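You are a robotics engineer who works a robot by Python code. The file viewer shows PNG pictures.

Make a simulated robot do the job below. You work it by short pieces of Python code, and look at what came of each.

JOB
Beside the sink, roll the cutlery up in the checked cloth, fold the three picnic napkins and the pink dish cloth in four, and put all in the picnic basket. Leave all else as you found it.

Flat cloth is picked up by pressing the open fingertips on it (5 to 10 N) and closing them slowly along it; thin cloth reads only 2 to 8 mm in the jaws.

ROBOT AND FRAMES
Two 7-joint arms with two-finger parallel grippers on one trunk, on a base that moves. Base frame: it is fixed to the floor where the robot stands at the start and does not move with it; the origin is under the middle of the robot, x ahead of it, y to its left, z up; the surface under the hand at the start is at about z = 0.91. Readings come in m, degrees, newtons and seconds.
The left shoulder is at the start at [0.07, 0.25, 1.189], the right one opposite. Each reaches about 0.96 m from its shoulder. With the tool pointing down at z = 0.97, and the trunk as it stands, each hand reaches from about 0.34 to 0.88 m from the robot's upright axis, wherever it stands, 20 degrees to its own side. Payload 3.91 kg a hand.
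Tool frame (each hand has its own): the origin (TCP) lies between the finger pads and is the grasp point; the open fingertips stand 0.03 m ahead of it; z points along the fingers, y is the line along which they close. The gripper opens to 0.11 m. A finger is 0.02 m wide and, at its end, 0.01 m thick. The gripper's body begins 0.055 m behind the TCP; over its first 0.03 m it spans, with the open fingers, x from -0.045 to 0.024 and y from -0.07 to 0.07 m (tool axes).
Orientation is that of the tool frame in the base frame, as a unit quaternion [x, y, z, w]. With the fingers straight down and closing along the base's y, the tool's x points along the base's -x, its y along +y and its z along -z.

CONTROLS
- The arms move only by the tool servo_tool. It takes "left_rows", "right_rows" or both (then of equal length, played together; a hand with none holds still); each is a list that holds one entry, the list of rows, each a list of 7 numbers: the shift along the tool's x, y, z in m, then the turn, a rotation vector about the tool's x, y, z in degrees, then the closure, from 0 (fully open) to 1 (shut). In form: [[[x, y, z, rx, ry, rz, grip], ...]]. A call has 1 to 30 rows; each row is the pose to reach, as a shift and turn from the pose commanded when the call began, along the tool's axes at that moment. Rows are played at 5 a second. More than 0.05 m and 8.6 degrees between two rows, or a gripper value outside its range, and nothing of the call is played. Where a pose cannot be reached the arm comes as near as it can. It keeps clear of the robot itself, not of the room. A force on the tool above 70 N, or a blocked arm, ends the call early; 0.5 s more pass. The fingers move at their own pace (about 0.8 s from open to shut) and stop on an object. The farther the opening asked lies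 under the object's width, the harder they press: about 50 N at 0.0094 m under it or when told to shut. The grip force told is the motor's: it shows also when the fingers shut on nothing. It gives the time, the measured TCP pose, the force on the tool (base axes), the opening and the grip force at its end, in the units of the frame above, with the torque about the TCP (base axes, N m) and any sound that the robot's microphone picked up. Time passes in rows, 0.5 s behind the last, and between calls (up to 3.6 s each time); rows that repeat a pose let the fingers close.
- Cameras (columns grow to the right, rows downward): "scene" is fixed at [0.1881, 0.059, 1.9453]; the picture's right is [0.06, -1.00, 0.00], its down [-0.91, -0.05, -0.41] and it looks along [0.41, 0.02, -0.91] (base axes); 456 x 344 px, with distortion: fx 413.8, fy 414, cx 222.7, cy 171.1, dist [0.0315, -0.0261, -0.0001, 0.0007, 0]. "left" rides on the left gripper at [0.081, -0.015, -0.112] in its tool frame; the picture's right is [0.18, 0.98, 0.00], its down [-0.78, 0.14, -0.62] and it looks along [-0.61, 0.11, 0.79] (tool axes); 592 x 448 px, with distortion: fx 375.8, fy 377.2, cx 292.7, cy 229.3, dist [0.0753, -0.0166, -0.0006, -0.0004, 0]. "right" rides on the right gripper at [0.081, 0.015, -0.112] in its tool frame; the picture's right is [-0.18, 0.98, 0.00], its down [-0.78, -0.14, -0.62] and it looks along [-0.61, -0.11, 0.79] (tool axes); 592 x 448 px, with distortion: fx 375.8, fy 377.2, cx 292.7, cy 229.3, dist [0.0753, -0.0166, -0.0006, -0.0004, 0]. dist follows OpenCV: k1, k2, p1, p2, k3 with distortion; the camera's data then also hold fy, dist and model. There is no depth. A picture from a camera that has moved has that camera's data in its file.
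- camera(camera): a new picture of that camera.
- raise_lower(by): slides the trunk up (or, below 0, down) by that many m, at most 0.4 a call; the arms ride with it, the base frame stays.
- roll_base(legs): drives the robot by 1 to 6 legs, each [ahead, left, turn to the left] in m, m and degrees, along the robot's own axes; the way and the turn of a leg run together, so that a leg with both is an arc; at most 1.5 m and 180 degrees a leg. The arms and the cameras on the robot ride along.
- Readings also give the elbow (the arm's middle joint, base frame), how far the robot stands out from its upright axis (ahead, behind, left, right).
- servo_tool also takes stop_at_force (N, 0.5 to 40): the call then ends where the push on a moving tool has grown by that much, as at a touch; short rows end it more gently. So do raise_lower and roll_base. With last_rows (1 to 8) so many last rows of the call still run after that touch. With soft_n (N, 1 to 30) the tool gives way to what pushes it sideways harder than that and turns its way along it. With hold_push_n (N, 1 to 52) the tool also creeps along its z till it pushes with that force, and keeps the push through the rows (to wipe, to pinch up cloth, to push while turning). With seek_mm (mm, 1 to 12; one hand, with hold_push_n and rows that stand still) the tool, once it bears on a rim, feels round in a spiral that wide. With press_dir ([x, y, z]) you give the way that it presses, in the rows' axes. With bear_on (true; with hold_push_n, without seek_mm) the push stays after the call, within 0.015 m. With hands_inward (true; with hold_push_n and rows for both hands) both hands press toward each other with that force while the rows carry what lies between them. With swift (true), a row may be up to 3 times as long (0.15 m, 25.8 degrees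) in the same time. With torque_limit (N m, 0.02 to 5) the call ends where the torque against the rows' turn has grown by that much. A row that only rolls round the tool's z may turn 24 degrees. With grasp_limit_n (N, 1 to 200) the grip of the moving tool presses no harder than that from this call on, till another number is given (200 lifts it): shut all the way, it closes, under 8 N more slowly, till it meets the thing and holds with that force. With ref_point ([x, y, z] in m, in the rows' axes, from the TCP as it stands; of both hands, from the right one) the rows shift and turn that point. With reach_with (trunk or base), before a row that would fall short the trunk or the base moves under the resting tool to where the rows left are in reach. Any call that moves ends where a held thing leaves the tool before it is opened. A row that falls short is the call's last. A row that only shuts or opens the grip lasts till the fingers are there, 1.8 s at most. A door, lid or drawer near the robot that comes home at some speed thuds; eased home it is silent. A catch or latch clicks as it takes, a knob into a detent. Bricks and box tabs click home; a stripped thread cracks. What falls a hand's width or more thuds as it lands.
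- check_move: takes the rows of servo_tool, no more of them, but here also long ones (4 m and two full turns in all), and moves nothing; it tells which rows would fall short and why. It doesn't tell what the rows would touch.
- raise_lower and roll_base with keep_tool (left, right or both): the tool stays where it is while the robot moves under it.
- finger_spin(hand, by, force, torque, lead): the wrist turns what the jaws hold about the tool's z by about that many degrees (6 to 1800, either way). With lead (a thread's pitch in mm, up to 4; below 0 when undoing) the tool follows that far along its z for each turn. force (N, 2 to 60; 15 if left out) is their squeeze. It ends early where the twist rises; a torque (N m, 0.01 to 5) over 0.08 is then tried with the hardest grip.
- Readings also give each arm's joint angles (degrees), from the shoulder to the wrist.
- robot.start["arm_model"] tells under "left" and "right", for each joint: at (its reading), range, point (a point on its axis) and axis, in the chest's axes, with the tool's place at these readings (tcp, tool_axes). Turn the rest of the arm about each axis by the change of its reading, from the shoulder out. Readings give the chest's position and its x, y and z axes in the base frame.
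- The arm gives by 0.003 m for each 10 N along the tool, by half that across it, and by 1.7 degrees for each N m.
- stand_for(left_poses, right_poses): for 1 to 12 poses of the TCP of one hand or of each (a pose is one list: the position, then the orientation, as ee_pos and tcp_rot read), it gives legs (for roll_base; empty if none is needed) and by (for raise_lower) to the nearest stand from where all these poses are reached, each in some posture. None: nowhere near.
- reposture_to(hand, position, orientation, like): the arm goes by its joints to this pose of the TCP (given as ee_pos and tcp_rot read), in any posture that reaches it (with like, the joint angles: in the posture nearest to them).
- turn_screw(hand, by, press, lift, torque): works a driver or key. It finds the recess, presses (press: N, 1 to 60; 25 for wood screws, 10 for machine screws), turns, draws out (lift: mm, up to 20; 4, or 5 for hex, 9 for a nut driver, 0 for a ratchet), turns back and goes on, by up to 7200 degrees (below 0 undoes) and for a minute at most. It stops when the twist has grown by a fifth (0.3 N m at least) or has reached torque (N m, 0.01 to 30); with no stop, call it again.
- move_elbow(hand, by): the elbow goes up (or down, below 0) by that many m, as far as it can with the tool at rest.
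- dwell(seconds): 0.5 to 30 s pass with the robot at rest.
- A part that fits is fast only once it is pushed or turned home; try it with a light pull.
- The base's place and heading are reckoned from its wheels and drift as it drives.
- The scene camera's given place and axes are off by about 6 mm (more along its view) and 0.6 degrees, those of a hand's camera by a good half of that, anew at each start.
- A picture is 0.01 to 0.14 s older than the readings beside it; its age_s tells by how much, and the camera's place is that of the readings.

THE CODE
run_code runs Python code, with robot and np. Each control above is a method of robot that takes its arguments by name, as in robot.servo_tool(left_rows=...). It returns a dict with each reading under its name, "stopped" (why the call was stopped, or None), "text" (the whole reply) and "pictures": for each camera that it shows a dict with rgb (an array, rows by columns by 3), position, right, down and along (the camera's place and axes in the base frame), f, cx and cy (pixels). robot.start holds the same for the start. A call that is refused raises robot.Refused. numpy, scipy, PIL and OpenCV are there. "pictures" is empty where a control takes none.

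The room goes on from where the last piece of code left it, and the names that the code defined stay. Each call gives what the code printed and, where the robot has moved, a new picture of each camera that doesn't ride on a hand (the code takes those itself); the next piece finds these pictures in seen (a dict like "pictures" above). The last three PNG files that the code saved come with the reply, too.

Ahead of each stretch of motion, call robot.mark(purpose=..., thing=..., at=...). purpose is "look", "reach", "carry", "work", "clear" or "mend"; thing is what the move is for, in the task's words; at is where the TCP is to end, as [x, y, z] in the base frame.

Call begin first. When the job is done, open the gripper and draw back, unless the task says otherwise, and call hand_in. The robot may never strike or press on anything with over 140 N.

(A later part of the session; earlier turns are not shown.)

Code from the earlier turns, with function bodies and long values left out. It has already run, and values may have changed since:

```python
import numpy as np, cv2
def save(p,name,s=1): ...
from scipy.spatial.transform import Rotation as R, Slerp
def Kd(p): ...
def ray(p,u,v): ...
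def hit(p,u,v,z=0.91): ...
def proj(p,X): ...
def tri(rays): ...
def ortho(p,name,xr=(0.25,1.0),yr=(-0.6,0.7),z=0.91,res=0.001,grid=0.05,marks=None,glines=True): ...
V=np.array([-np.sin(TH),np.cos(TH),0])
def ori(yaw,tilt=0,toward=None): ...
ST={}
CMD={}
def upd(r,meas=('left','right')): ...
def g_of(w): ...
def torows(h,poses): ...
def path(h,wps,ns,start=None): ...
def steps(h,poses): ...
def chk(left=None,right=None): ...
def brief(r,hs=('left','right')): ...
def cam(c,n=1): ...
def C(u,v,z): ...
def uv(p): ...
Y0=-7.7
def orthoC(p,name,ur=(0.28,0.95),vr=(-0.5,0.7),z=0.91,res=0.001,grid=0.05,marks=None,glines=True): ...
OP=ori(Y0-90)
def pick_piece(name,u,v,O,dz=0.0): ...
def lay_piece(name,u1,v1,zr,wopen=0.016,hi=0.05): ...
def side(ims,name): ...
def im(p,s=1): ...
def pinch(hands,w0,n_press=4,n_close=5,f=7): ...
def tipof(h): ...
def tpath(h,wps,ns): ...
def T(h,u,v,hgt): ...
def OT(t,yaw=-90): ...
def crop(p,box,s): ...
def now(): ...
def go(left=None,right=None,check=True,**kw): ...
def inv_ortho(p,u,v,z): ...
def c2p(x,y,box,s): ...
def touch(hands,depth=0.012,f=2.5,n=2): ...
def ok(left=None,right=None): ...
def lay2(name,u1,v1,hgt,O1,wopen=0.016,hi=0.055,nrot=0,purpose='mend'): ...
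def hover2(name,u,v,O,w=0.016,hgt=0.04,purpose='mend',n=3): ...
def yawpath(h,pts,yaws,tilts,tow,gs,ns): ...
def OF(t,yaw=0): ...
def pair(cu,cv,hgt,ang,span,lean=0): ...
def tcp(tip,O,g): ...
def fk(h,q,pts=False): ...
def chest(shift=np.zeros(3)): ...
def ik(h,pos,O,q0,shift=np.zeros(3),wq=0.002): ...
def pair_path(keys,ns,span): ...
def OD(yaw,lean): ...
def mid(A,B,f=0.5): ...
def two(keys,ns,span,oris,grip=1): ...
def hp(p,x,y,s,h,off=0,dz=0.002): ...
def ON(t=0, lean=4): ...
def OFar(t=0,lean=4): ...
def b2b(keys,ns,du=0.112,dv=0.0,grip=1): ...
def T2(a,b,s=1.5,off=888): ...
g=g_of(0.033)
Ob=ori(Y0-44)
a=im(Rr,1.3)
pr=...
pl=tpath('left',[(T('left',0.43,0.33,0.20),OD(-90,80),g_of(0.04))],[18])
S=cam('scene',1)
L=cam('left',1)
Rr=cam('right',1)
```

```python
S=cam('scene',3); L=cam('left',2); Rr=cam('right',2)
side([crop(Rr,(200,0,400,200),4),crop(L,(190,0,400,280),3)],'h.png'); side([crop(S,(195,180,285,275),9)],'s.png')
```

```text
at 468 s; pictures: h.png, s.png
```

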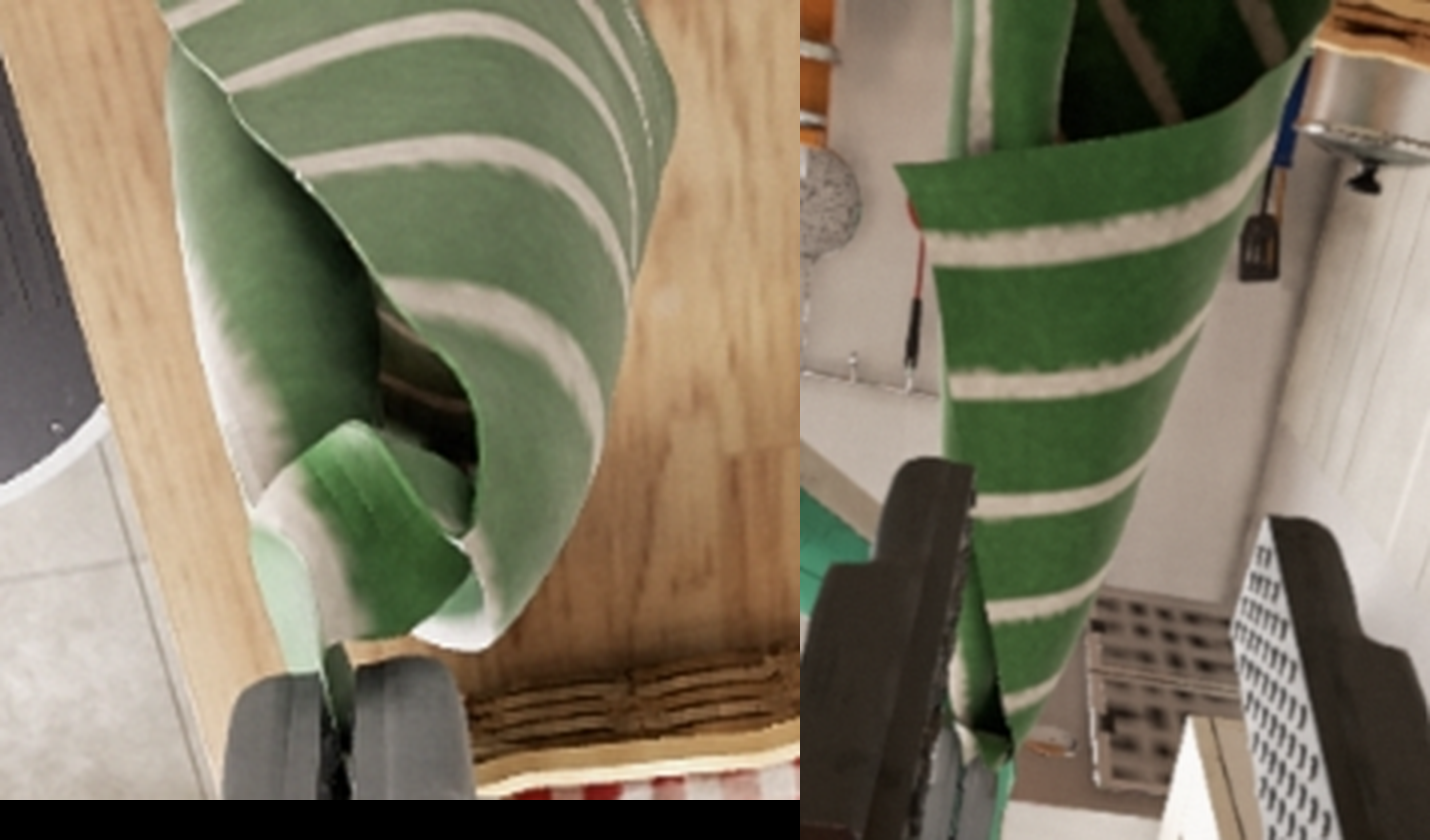

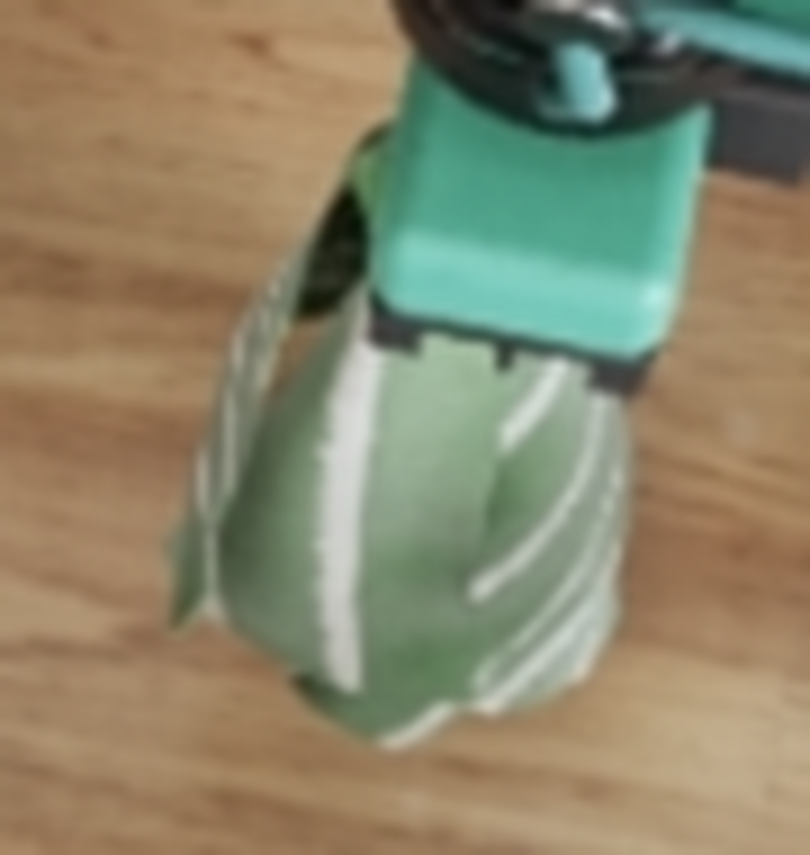

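```python
def rL(x,y,box,s,off=0,p=None): return ray(p or L,*c2p(x-off,y,box,s))
bL=(190,0,400,280); bR=(200,0,400,200); bS=(195,180,285,275)
X,e=tri([ray(L,*c2p(893-800,165,bL,3)),ray(S,*c2p(172,632,bS,9))]); print('corner',uv(X).round(4),np.round(e,4))
for a,b in [((930-800,250),(170,25)),((950-800,385),(228,85)),((975-800,508),(295,168)),((988-800,612),(385,295))]:
    X,e=tri([ray(L,*c2p(*a,bL,3)),ray(Rr,*c2p(*b,bR,4))]); print(uv(X).round(4),np.round(e,4))
print(uv(tipof('right')),uv(L['position']))
```

```text
corner [0.3752 0.1416 1.0827] [0.0005 0.0005]
[0.3884 0.1258 1.1039] [0.0018 0.0018]
[0.3996 0.1211 1.1425] [0.003 0.003]
[0.4117 0.116  1.183 ] [0.0022 0.0022]
[0.4221 0.1087 1.2235] [0.0031 0.0031]
[0.42  0.08  1.278] [0.41425473 0.48871102 1.0592    ]
at 468 s; pictures: none, as the robot has not moved
```

```python
robot.mark(purpose='reach',thing='green napkin',at=list(T('left',0.44,0.17,0.17)))
pr=tpath('right',[(T('right',0.385,0.10,0.36),ori(Y0-180),1)],[14])
pl=tpath('left',[(T('left',0.445,0.225,0.165),OD(-90,80),g_of(0.03))],[14])
chk(pl,pr)
r=go(left=pl,right=pr)
```

```text
left 14 rows, max step 0.008 m 0.0 deg
right 14 rows, max step 0.003 m 6.4 deg
left hand would fall short: row 2, 3, 4, 5, 6, 7, 8, 9, 10, 11, 12, 13, 14 (row 2: joint 3, 5 at its end (1 is at the shoulder); short by 0.009 m and 0.0 degrees; another posture of the arm reaches the last pose; with reach_with the robot looks for a place from which the rows are in reach)
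Traceback (most recent call last):
  File "code131", line 6, in <module>
    r=go(left=pl,right=pr)
  File "code26", line 10, in go
    if 'every row is in reach' not in c['text']: raise RuntimeError('NOT MOVED: '+c['text'])
                                                 ^^^^^^^^^^^^^^^^^^^^^^^^^^^^^^^^^^^^^^^^^^^
RuntimeError: NOT MOVED: left hand would fall short: row 2, 3, 4, 5, 6, 7, 8, 9, 10, 11, 12, 13, 14 (row 2: joint 3, 5 at its end (1 is at the shoulder); short by 0.009 m and 0.0 degrees; another posture of the arm reaches the last pose; with reach_with the robot looks for a place from which the rows are in reach)
at 468 s; pictures: scene
```

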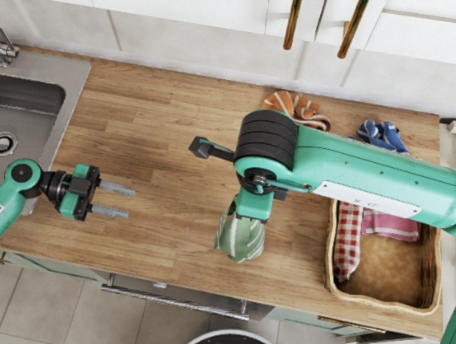

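```python
S=cam('scene',3); L=cam('left',2); Rr=cam('right',2)
side([im(Rr,1.4),im(L,1.4)],'h.png'); bS=(170,170,290,280); side([crop(S,bS,8)],'s.png')
```

```text
at 468 s; pictures: h.png, s.png
```

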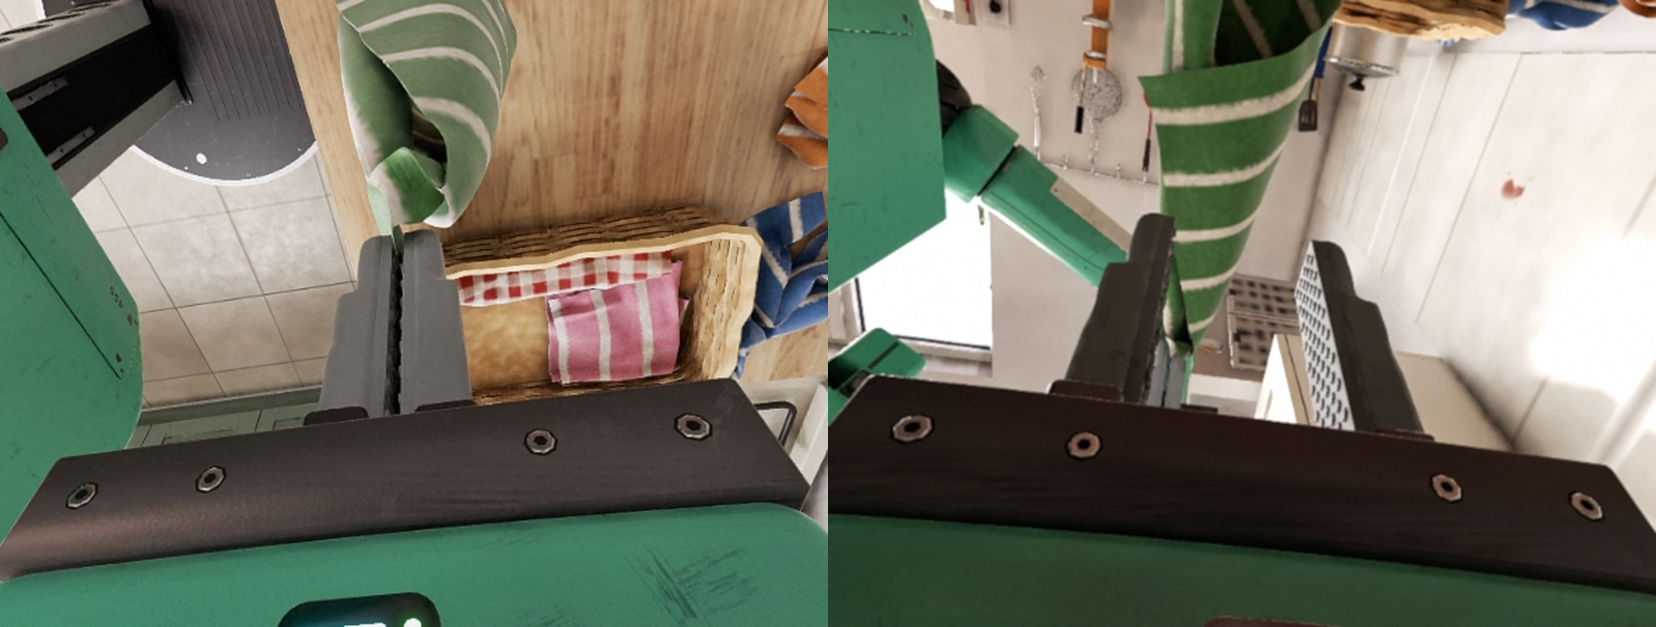

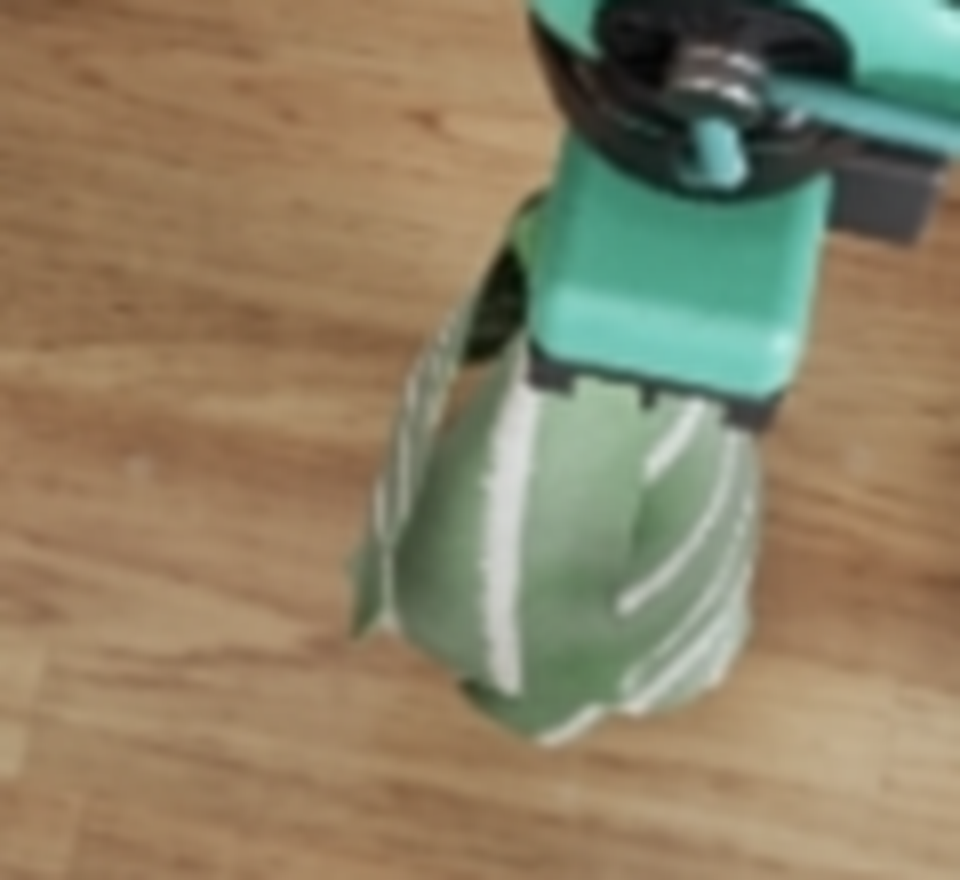

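```python
for lean in (70,65,60,55,50):
    pl=tpath('left',[(T('left',0.445,0.215,0.185),OD(-90,lean),g_of(0.03))],[14])
    ext=[tcp(T('left',0.445,0.12,0.165),OD(-90,lean),g_of(0.03))]
    o,t=ok(pl+ext,pr+pr[-1:]); print(lean,o,t[:120])
    if o: break
lean-=3
pl=tpath('left',[(T('left',0.445,0.215,0.185),OD(-90,lean),g_of(0.03))],[14])
r=go(left=pl,right=pr)
```

```text
70 True every row is in reach
t 471.3 stopped None {}
  left [0.4762 0.1843 1.1057] F [0.0, -0.5, -0.2] w 0.03 gf 0.1 q [114.5, 79.9, -117.9, 123.0, 153.8, -48.6, -75.1]
  right [0.3941 0.0497 1.2938] F [0.9, 0.0, -0.4] w 0.0018 gf 50.0 q [139.0, 6.6, -96.1, 95.7, -42.0, 86.9, 84.9]
  extra {"left joints allow a turn about the tool's z of": [100.0, -250.0], "right joints allow a turn about the tool's z of": [120.0, -270.0]}
at 471 s; pictures: scene
```

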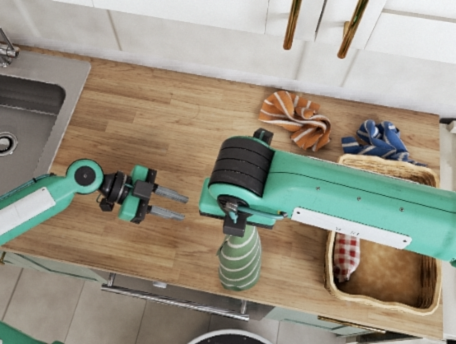

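```python
S=cam('scene',3); L=cam('left',2); Rr=cam('right',2)
side([im(Rr,1.4),im(L,1.4)],'h.png'); bS=(170,180,290,300); side([crop(S,bS,7)],'s.png')
```

```text
at 473 s; pictures: h.png, s.png
```

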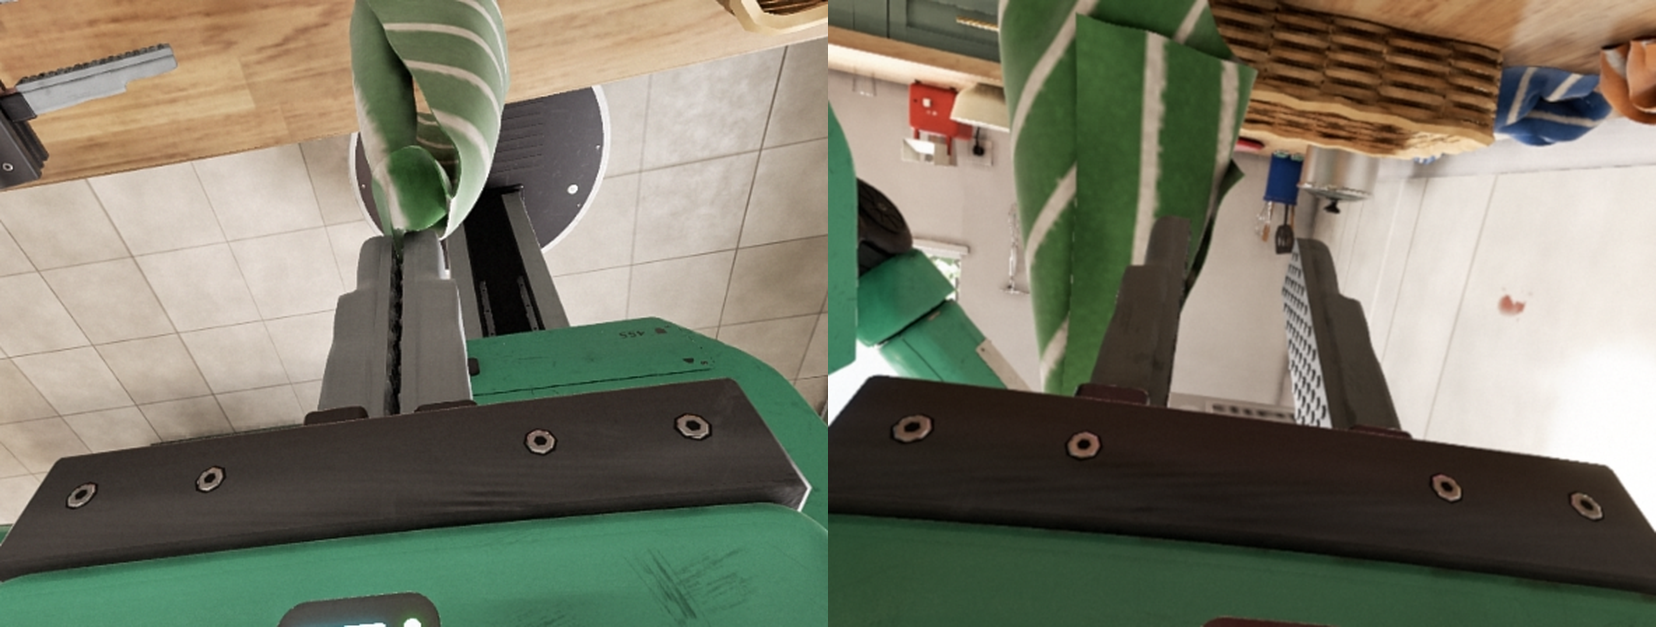

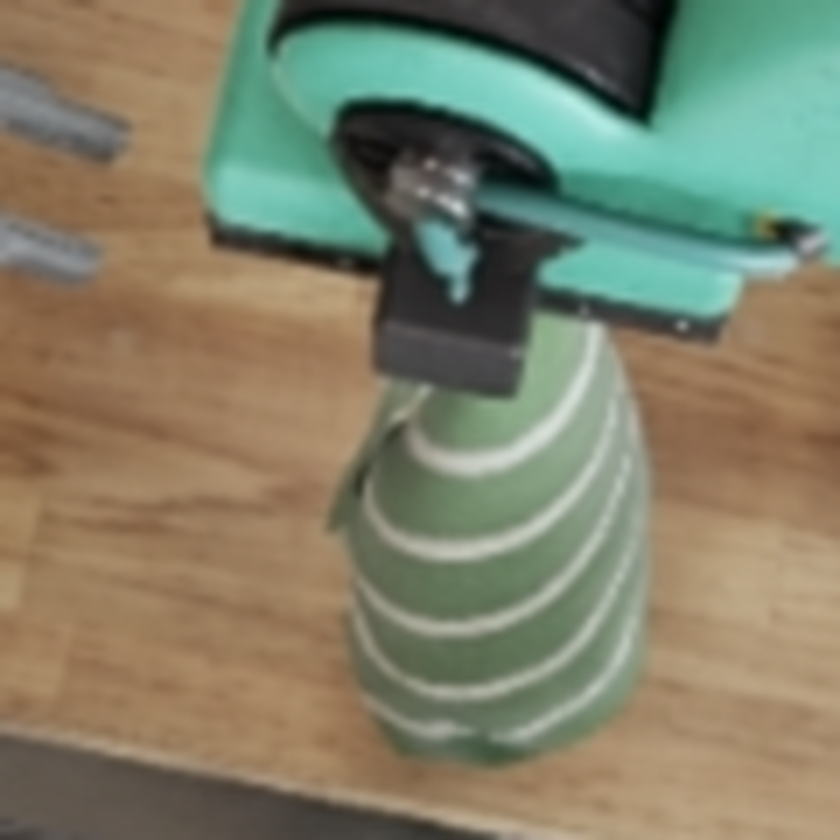

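```python
bL=(160,0,360,240)
side([crop(L,bL,4),crop(Rr,(220,0,400,190),4)],'h.png')
o,w=ray(L,(1243-828)/1.4,175/1.4)
for v in (0.16,0.15,0.14,0.13,0.12):
    t=(v-o@V)/(w@V); print(uv(o+t*w).round(4))
o,w=ray(L,(1077-828)/1.4,14/1.4)
print('C',uv(tri([(o,w),ray(S,*c2p(328,533,bS,7))])[0]))
```

```text
[0.4515 0.16   1.0707]
[0.4524 0.15   1.0704]
[0.4534 0.14   1.0701]
[0.4543 0.13   1.0697]
[0.4552 0.12   1.0694]
C [0.37712311 0.13686771 1.0213171 ]
at 473 s; pictures: h.png
```

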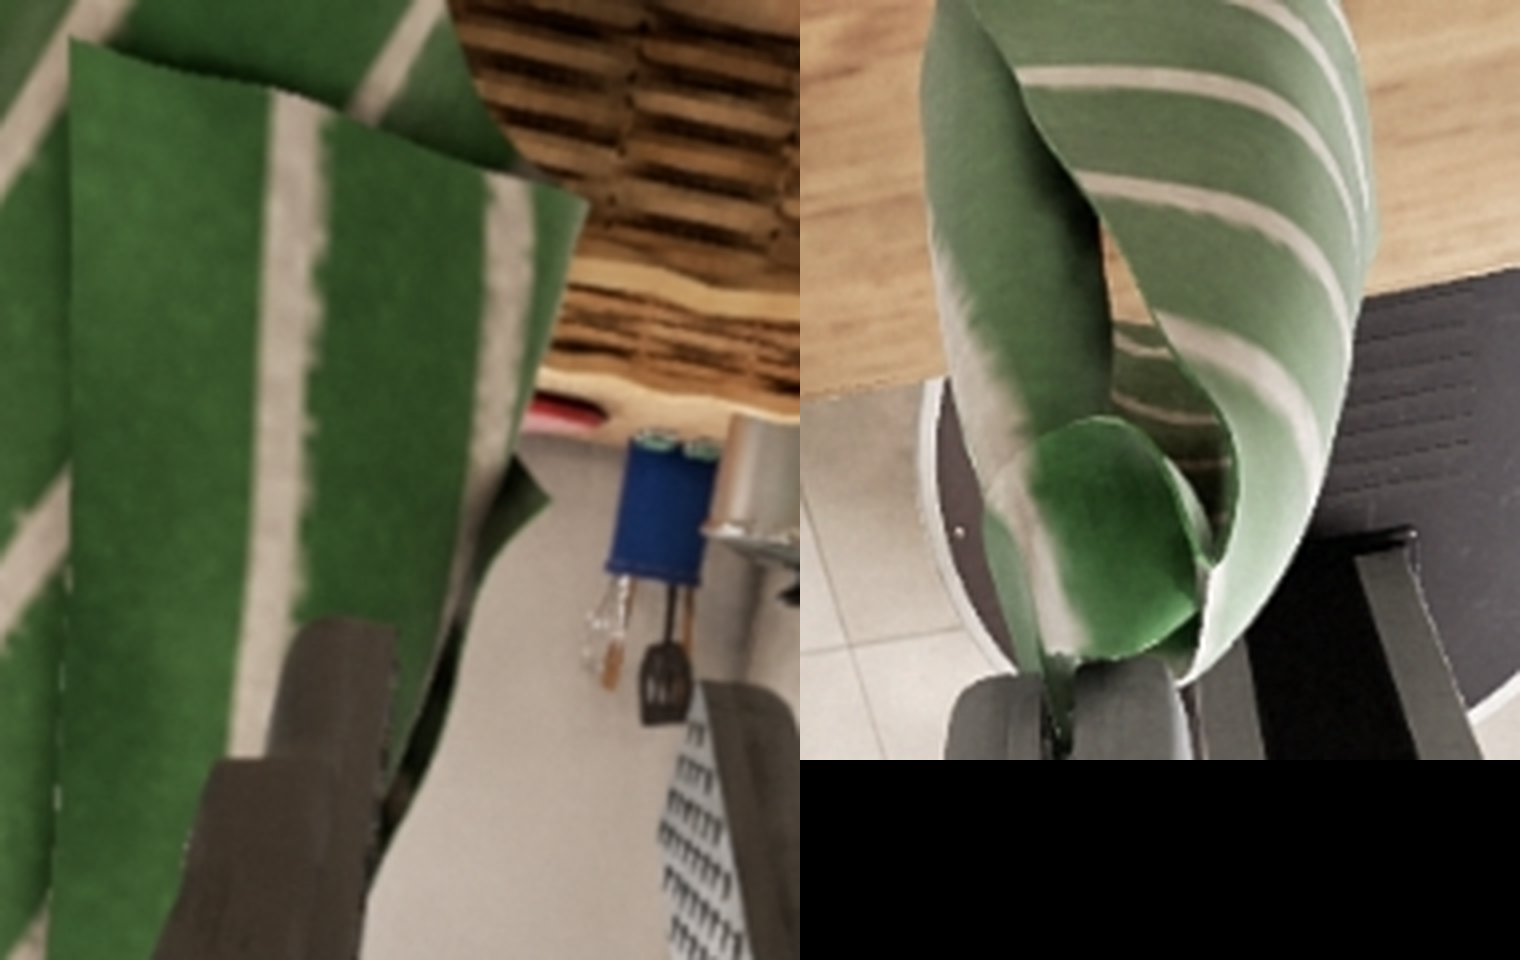

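```python
L0=L; Ol=OD(-90,lean); g=g_of(0.024)
pl=tpath('left',[(C(0.456,0.158,1.083),Ol,g)],[3])
r=go(left=pl)
L=cam('left',2); Rr=cam('right',2)
bL=(180,60,400,300)
side([crop(L,bL,3.5),im(Rr,1.2)],'h.png')
```

```text
t 474.9 stopped None {}
  left [0.4806 0.1264 1.0899] F [-0.2, -0.7, -0.2] w 0.023 gf 0.1 q [104.3, 72.2, -109.8, 124.1, 151.0, -39.9, -71.4]
  extra {"left joints allow a turn about the tool's z of": [110.0, -250.0]}
at 475 s; pictures: scene, h.png
```

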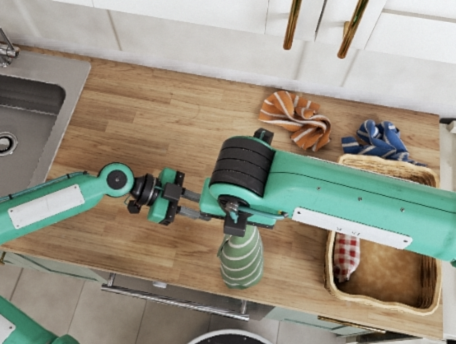

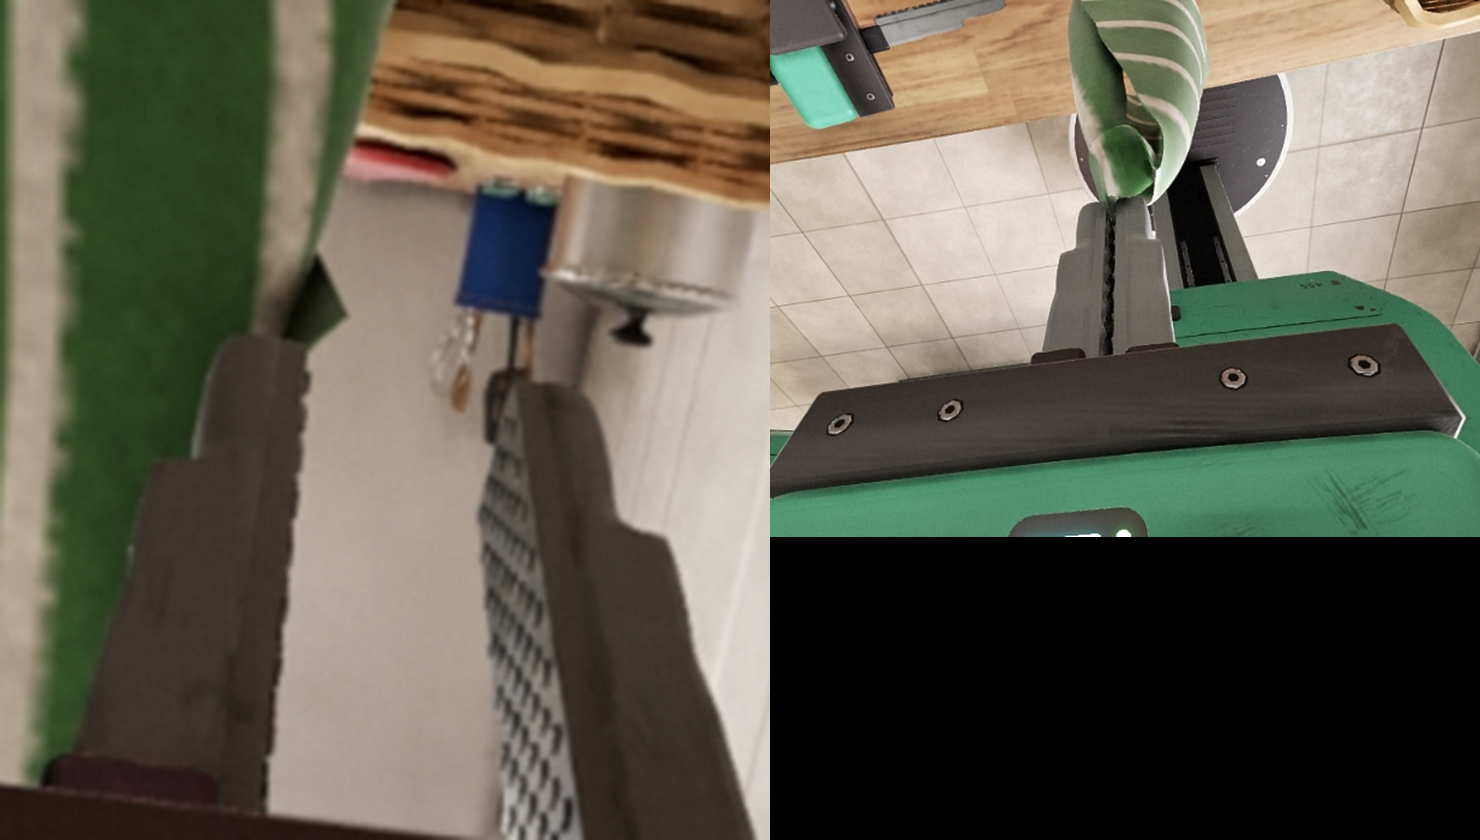

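```python
r1=ray(L0,*c2p(553,500,(160,0,360,240),4)); r2=ray(L,*c2p(347,316,bL,3.5))
X,e=tri([r1,r2]); print(uv(X).round(4),e)
print(np.degrees(np.arccos(r1[1]@r2[1])))
for v in (0.15,0.14,0.13,0.12):
    o,w=r2; t=(v-o@V)/(w@V); print(uv(o+t*w).round(4))
# the other left finger as seen by the right camera, for the arms' mutual offset
p,O=CMD['left']; print(uv(tipof('left')))
```

```text
[0.4544 0.1332 1.0692] [0.0005385063757992922, 0.0005385063757991586]
4.500847747148352
[0.453  0.15   1.0684]
[0.4535 0.14   1.0687]
[0.4541 0.13   1.0691]
[0.4547 0.12   1.0694]
[0.45962166 0.16227058 1.07765004]
at 475 s; pictures: none, as the robot has not moved
```

```python
for h in ('left','right'):
    p=np.array(ST[h+'_ee_pos']);O=R.from_quat(ST[h+'_tcp_rot'])
    print(h,uv(p),uv(CMD[h][0]),np.degrees((O.inv()*CMD[h][1]).magnitude()),np.degrees((O.inv()*Ol).as_rotvec()))
print(uv(pl[-1][0]))
```

```text
left [0.45933067 0.18965404 1.0899    ] [0.45933067 0.18965404 1.0899    ] 0.0 [ 0.56307991 -1.0975609   0.76036982]
right [0.38416595 0.10148803 1.294     ] [0.385 0.1   1.298] 0.5169033121920334 [-51.74820703 -51.75645562 -79.06965135]
[0.456      0.18561515 1.09472193]
at 475 s; pictures: none, as the robot has not moved
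```

```python
Ol=CMD['left'][1]
pl=tpath('left',[(C(0.4565,0.14,1.077),Ol,g),(C(0.456,0.116,1.074),Ol,g)],[2,3])
r=go(left=pl)
L=cam('left',2); Rr=cam('right',2)
side([crop(L,bL,3.5),im(Rr,1.2)],'h.png'); print(uv(np.array(r['left_ee_pos'])+Ol.apply([0,0,0.03])))
```

```text
t 476.3 stopped None {}
  left [0.4709 0.0811 1.0866] F [-0.1, -0.8, -0.4] w 0.023 gf 0.0 q [102.2, 66.6, -107.9, 126.2, 147.4, -32.9, -65.8]
  extra {"left joints allow a turn about the tool's z of": [120.0, -250.0]}
[0.45607869 0.11607937 1.07435004]
at 477 s; pictures: scene, h.png
```

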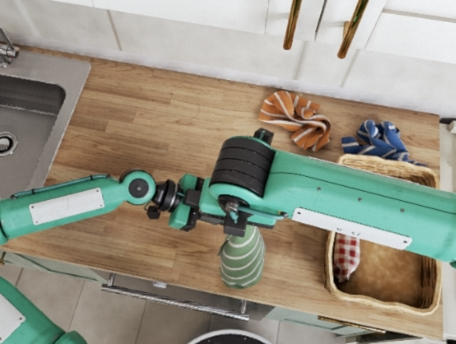

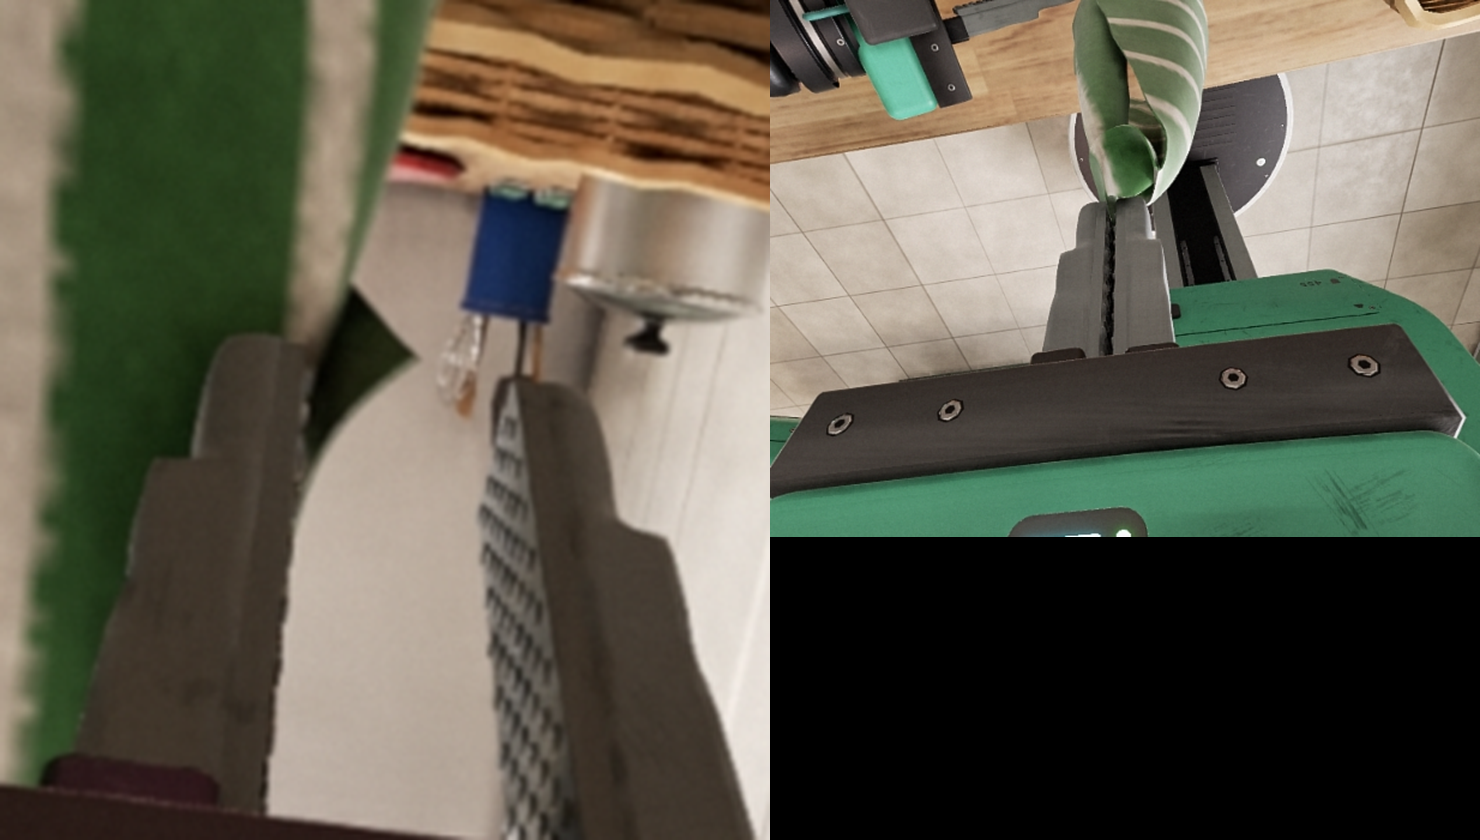

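```python
bR=(220,0,400,120)
side([crop(Rr,bR,6)],'h.png')
for q in [(0.453,0.133,1.069),(0.453,0.115,1.069),(0.44,0.12,1.094)]:
    print(q,proj(Rr,C(*q)).round(0), (proj(L,C(*q))-np.array(bL[:2]))*3.5)
o,w=ray(L,*c2p(418,357,bL,3.5))
for v in (0.14,0.13,0.12,0.11,0.10):
    t=(v-o@V)/(w@V); print(uv(o+t*w).round(4))
```

```text
(0.453, 0.133, 1.069) [[230. -38.]] [[383.88047326 372.2679089 ]]
(0.453, 0.115, 1.069) [[255. -43.]] [[372.44987827 359.59984324]]
(0.44, 0.12, 1.094) [[250. -15.]] [[237.30676001 548.88377601]]
[0.4555 0.14   1.0662]
[0.4566 0.13   1.0668]
[0.4578 0.12   1.0673]
[0.4589 0.11   1.0679]
[0.4601 0.1    1.0684]
at 477 s; pictures: h.png
```

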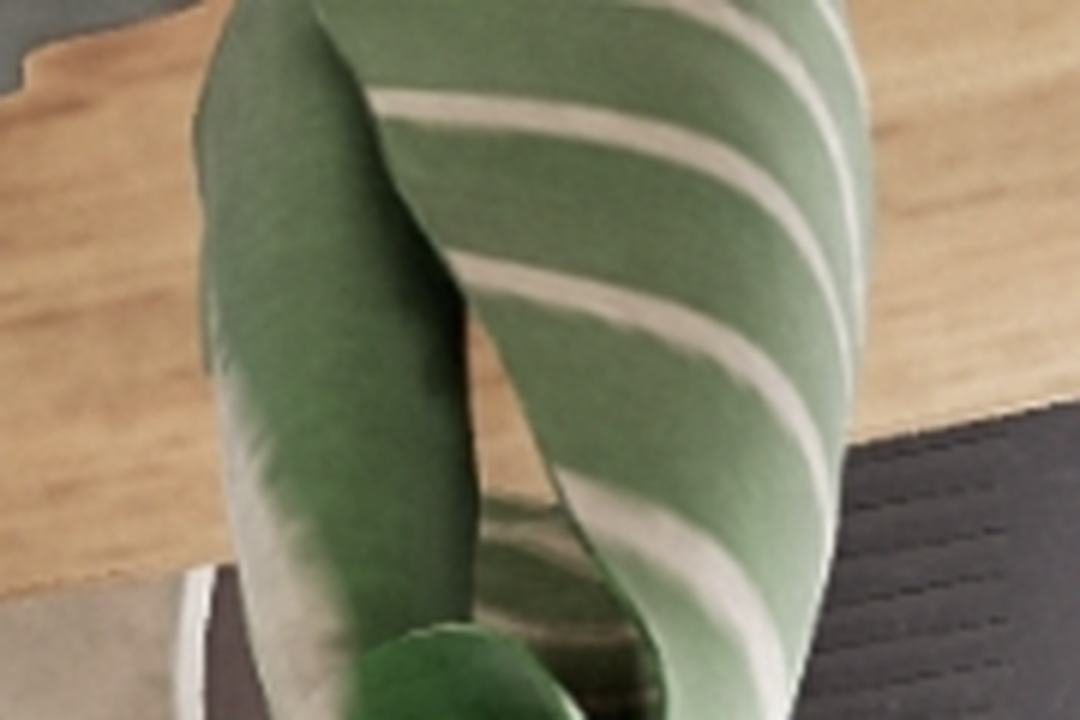

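```python
for (x,y),z in [((282,17),1.1325),((295,44),1.173),((313,81),1.2135),((272,0),1.112)]:
    print(uv(hit(Rr,x,y,z)).round(4))
# left finger as seen by right camera
print(proj(Rr,[C(0.44,0.116,1.074),C(0.44,0.14,1.084),C(0.44,0.16,1.092)]).round(0))
```

```text
[0.4235 0.1004 1.1325]
[0.4156 0.0939 1.173 ]
[0.4065 0.0869 1.2135]
[0.431  0.1059 1.112 ]
[[258. -20.]
 [224. -11.]
 [195.  -3.]]
at 477 s; pictures: none, as the robot has not moved
```

```python
pl=tpath('left',[(C(0.455,0.093,1.072),Ol,g)],[3])
r=go(left=pl)
L=cam('left',2); Rr=cam('right',2)
side([crop(L,bL,3.5),crop(Rr,bR,4)],'h.png')
```

```text
t 478.4 stopped None {}
  left [0.4668 0.0587 1.0845] F [-0.1, -0.8, -0.1] w 0.023 gf 0.0 q [98.8, 63.7, -104.9, 126.8, 143.0, -30.0, -61.2]
  extra {"left joints allow a turn about the tool's z of": [130.0, -250.0]}
at 479 s; pictures: scene, h.png
```

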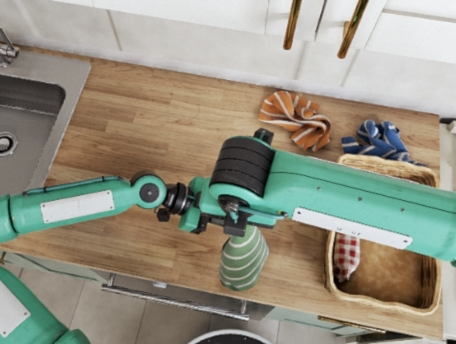

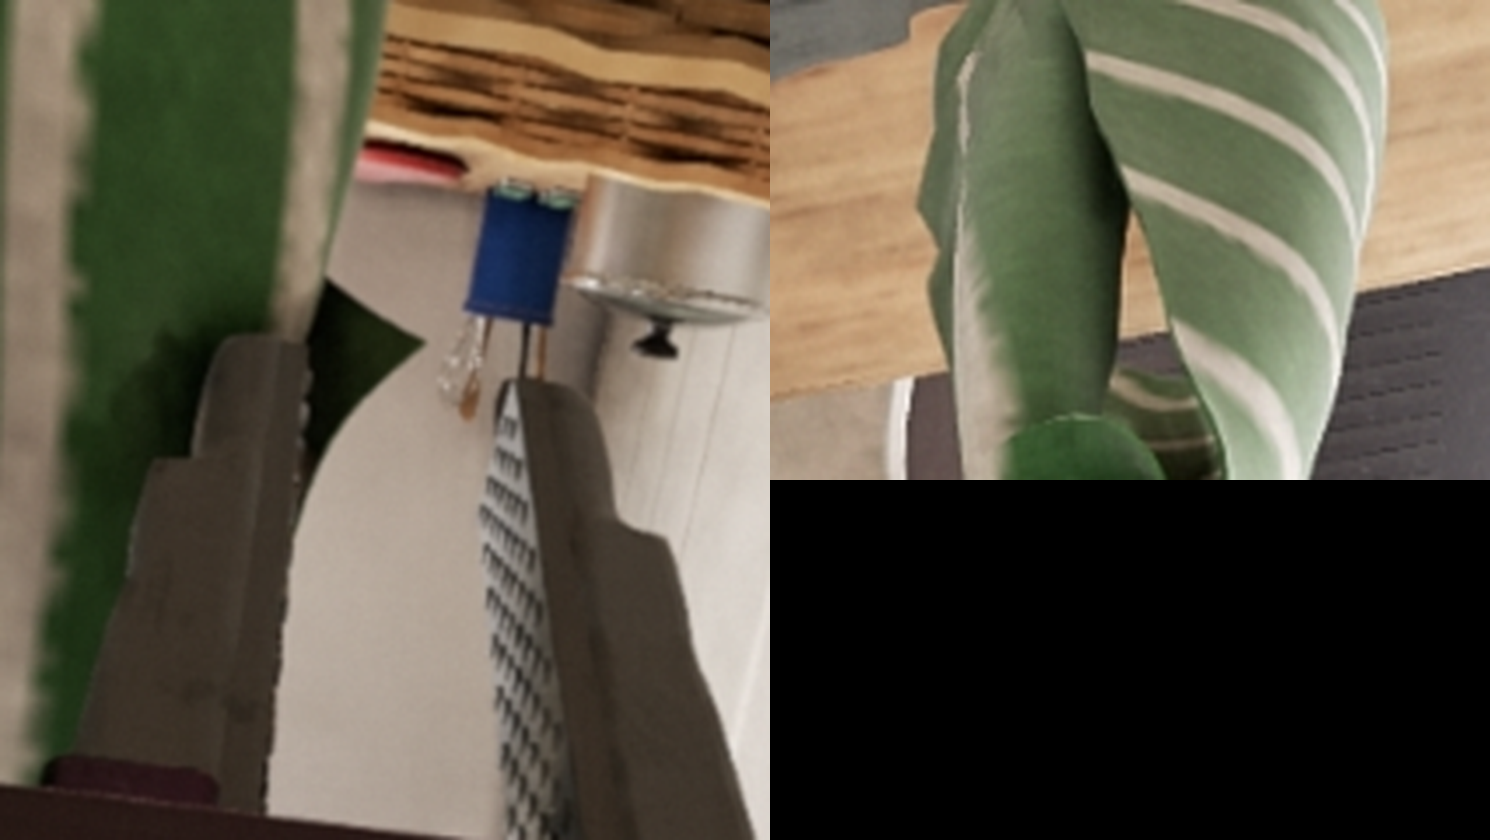

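```python
robot.mark(purpose='reach',thing='green napkin',at=list(C(0.42,0.15,1.085)))
pl=tpath('left',[(C(0.42,0.122,1.072),Ol,g)],[7])
pr=tpath('right',[(tipof('right'),ori(Y0-135),1)],[7])
r=go(left=pl,right=pr)
L=cam('left',2); Rr=cam('right',2)
side([crop(L,bL,3.5),crop(Rr,(200,0,400,180),4)],'h.png')
```

```text
t 480.7 stopped None {}
  left [0.4357 0.0921 1.0844] F [-0.2, -0.7, -0.3] w 0.023 gf 0.1 q [98.5, 71.2, -104.4, 132.1, 141.7, -32.4, -61.4]
  right [0.3938 0.0494 1.2943] F [0.7, 0.2, -0.8] w 0.0018 gf 50.6 q [130.8, 6.9, -86.9, 95.5, -48.9, 93.3, 45.6]
  extra {"left joints allow a turn about the tool's z of": [120.0, -250.0], "right joints allow a turn about the tool's z of": [160.0, -230.0]}
at 481 s; pictures: scene, h.png
```

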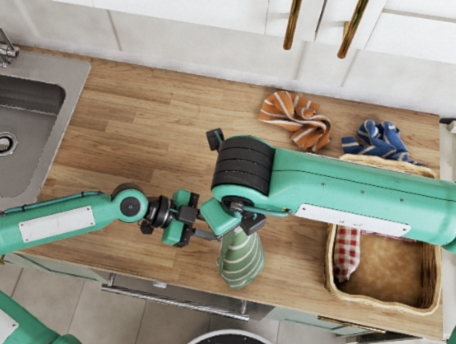

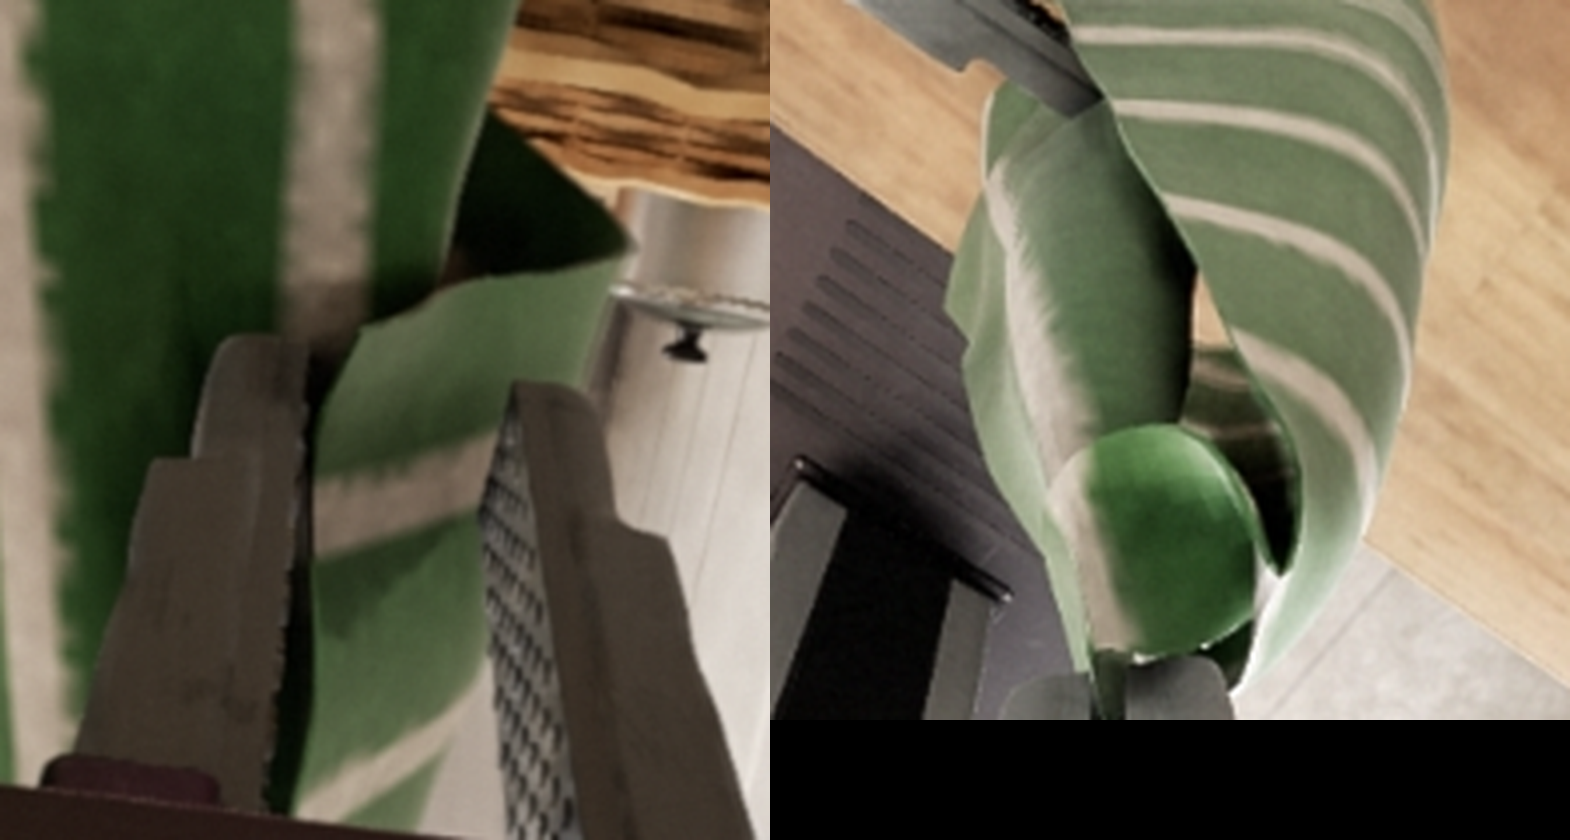

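```python
bR=(200,0,400,180)
p,O=np.array(r['left_ee_pos']),R.from_quat(r['left_tcp_rot'])
for a,b in [((315,520),(1074,35)),((298,815),(1115,108))]:
    X,e=tri([ray(L,*c2p(*a,bL,3.5)),ray(Rr,*c2p(b[0]-770,b[1],bR,4))]); print(uv(X).round(4),O.inv().apply(X-p).round(4),np.round(e,4))
o,w=ray(L,*c2p(360,328,bL,3.5))
for v in (0.15,0.14,0.13,0.12,0.11):
    t=(v-o@V)/(w@V); X=o+t*w; print(uv(X).round(4),O.inv().apply(X-p).round(4))
print(((proj(Rr,[p+O.apply(q) for q in [(-0.008,-0.017,0.03),(-0.01,-0.0115,0.0),(-0.01,-0.022,0.008)]])-np.array(bR[:2]))*4+[770,0]).round(0))
```

```text
[0.409  0.1319 1.0863] [-0.0088 -0.0107  0.0153] [0.003 0.003]
[0.4119 0.1233 1.1275] [-0.05   -0.0082  0.0064] [0.0046 0.0046]
[0.4123 0.15   1.0624] [ 0.0203 -0.0069  0.0086]
[0.413  0.14   1.0628] [ 0.0158 -0.0064  0.0176]
[0.4137 0.13   1.0633] [ 0.0113 -0.0059  0.0265]
[0.4144 0.12   1.0637] [ 0.0068 -0.0053  0.0355]
[0.415  0.11   1.0641] [ 0.0024 -0.0048  0.0444]
[[1122.   90.]
 [1012.  -24.]
 [1018.   59.]]
at 481 s; pictures: none, as the robot has not moved
```

```python
pl=tpath('left',[(C(0.419,0.120,1.068),Ol,g),(C(0.408,0.119,1.068),Ol,g_of(0.0)),(C(0.408,0.119,1.068),Ol,1)],[1,3,1])
r=go(left=pl)
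L=cam('left',1); a=crop(L,bL,2.5)
if r['left_grip_width']>0.0003:
    robot.mark(purpose='work',thing='green napkin',at=list(C(0.46,0.23,1.11)))
    pl=tpath('left',[(C(0.45,0.15,1.075),Ol,1),(C(0.46,0.20,1.10),OD(-90,55),1)],[3,3])
    pr=tpath('right',[(T('right',0.40,0.085,0.345),ori(Y0-105),1)],[6])
    r=go(left=pl,right=pr)
L=cam('left',1); Rr=cam('right',1)
side([a,im(L,1.0),im(Rr,1.0)],'h.png')
```

```text
t 483.0 stopped None {}
  left [0.4235 0.09   1.08  ] F [0.0, -0.9, -0.2] w 0.0018 gf 33.6 q [97.9, 71.8, -104.8, 133.9, 140.3, -31.0, -60.6]
  extra {"left joints allow a turn about the tool's z of": [120.0, -250.0]}
t 485.1 stopped None {}
  left [0.4854 0.1613 1.1171] F [-0.2, -0.8, -0.2] w 0.0018 gf 33.0 q [105.8, 74.7, -101.5, 122.9, 138.2, -52.8, -56.3]
  right [0.4069 0.0324 1.2791] F [0.7, 0.3, -1.1] w 0.0018 gf 50.7 q [124.9, 8.7, -83.4, 97.5, -54.6, 96.2, 17.6]
  extra {"left joints allow a turn about the tool's z of": [120.0, -240.0], "right joints allow a turn about the tool's z of": [200.0, -200.0]}
at 485 s; pictures: scene, h.png
```

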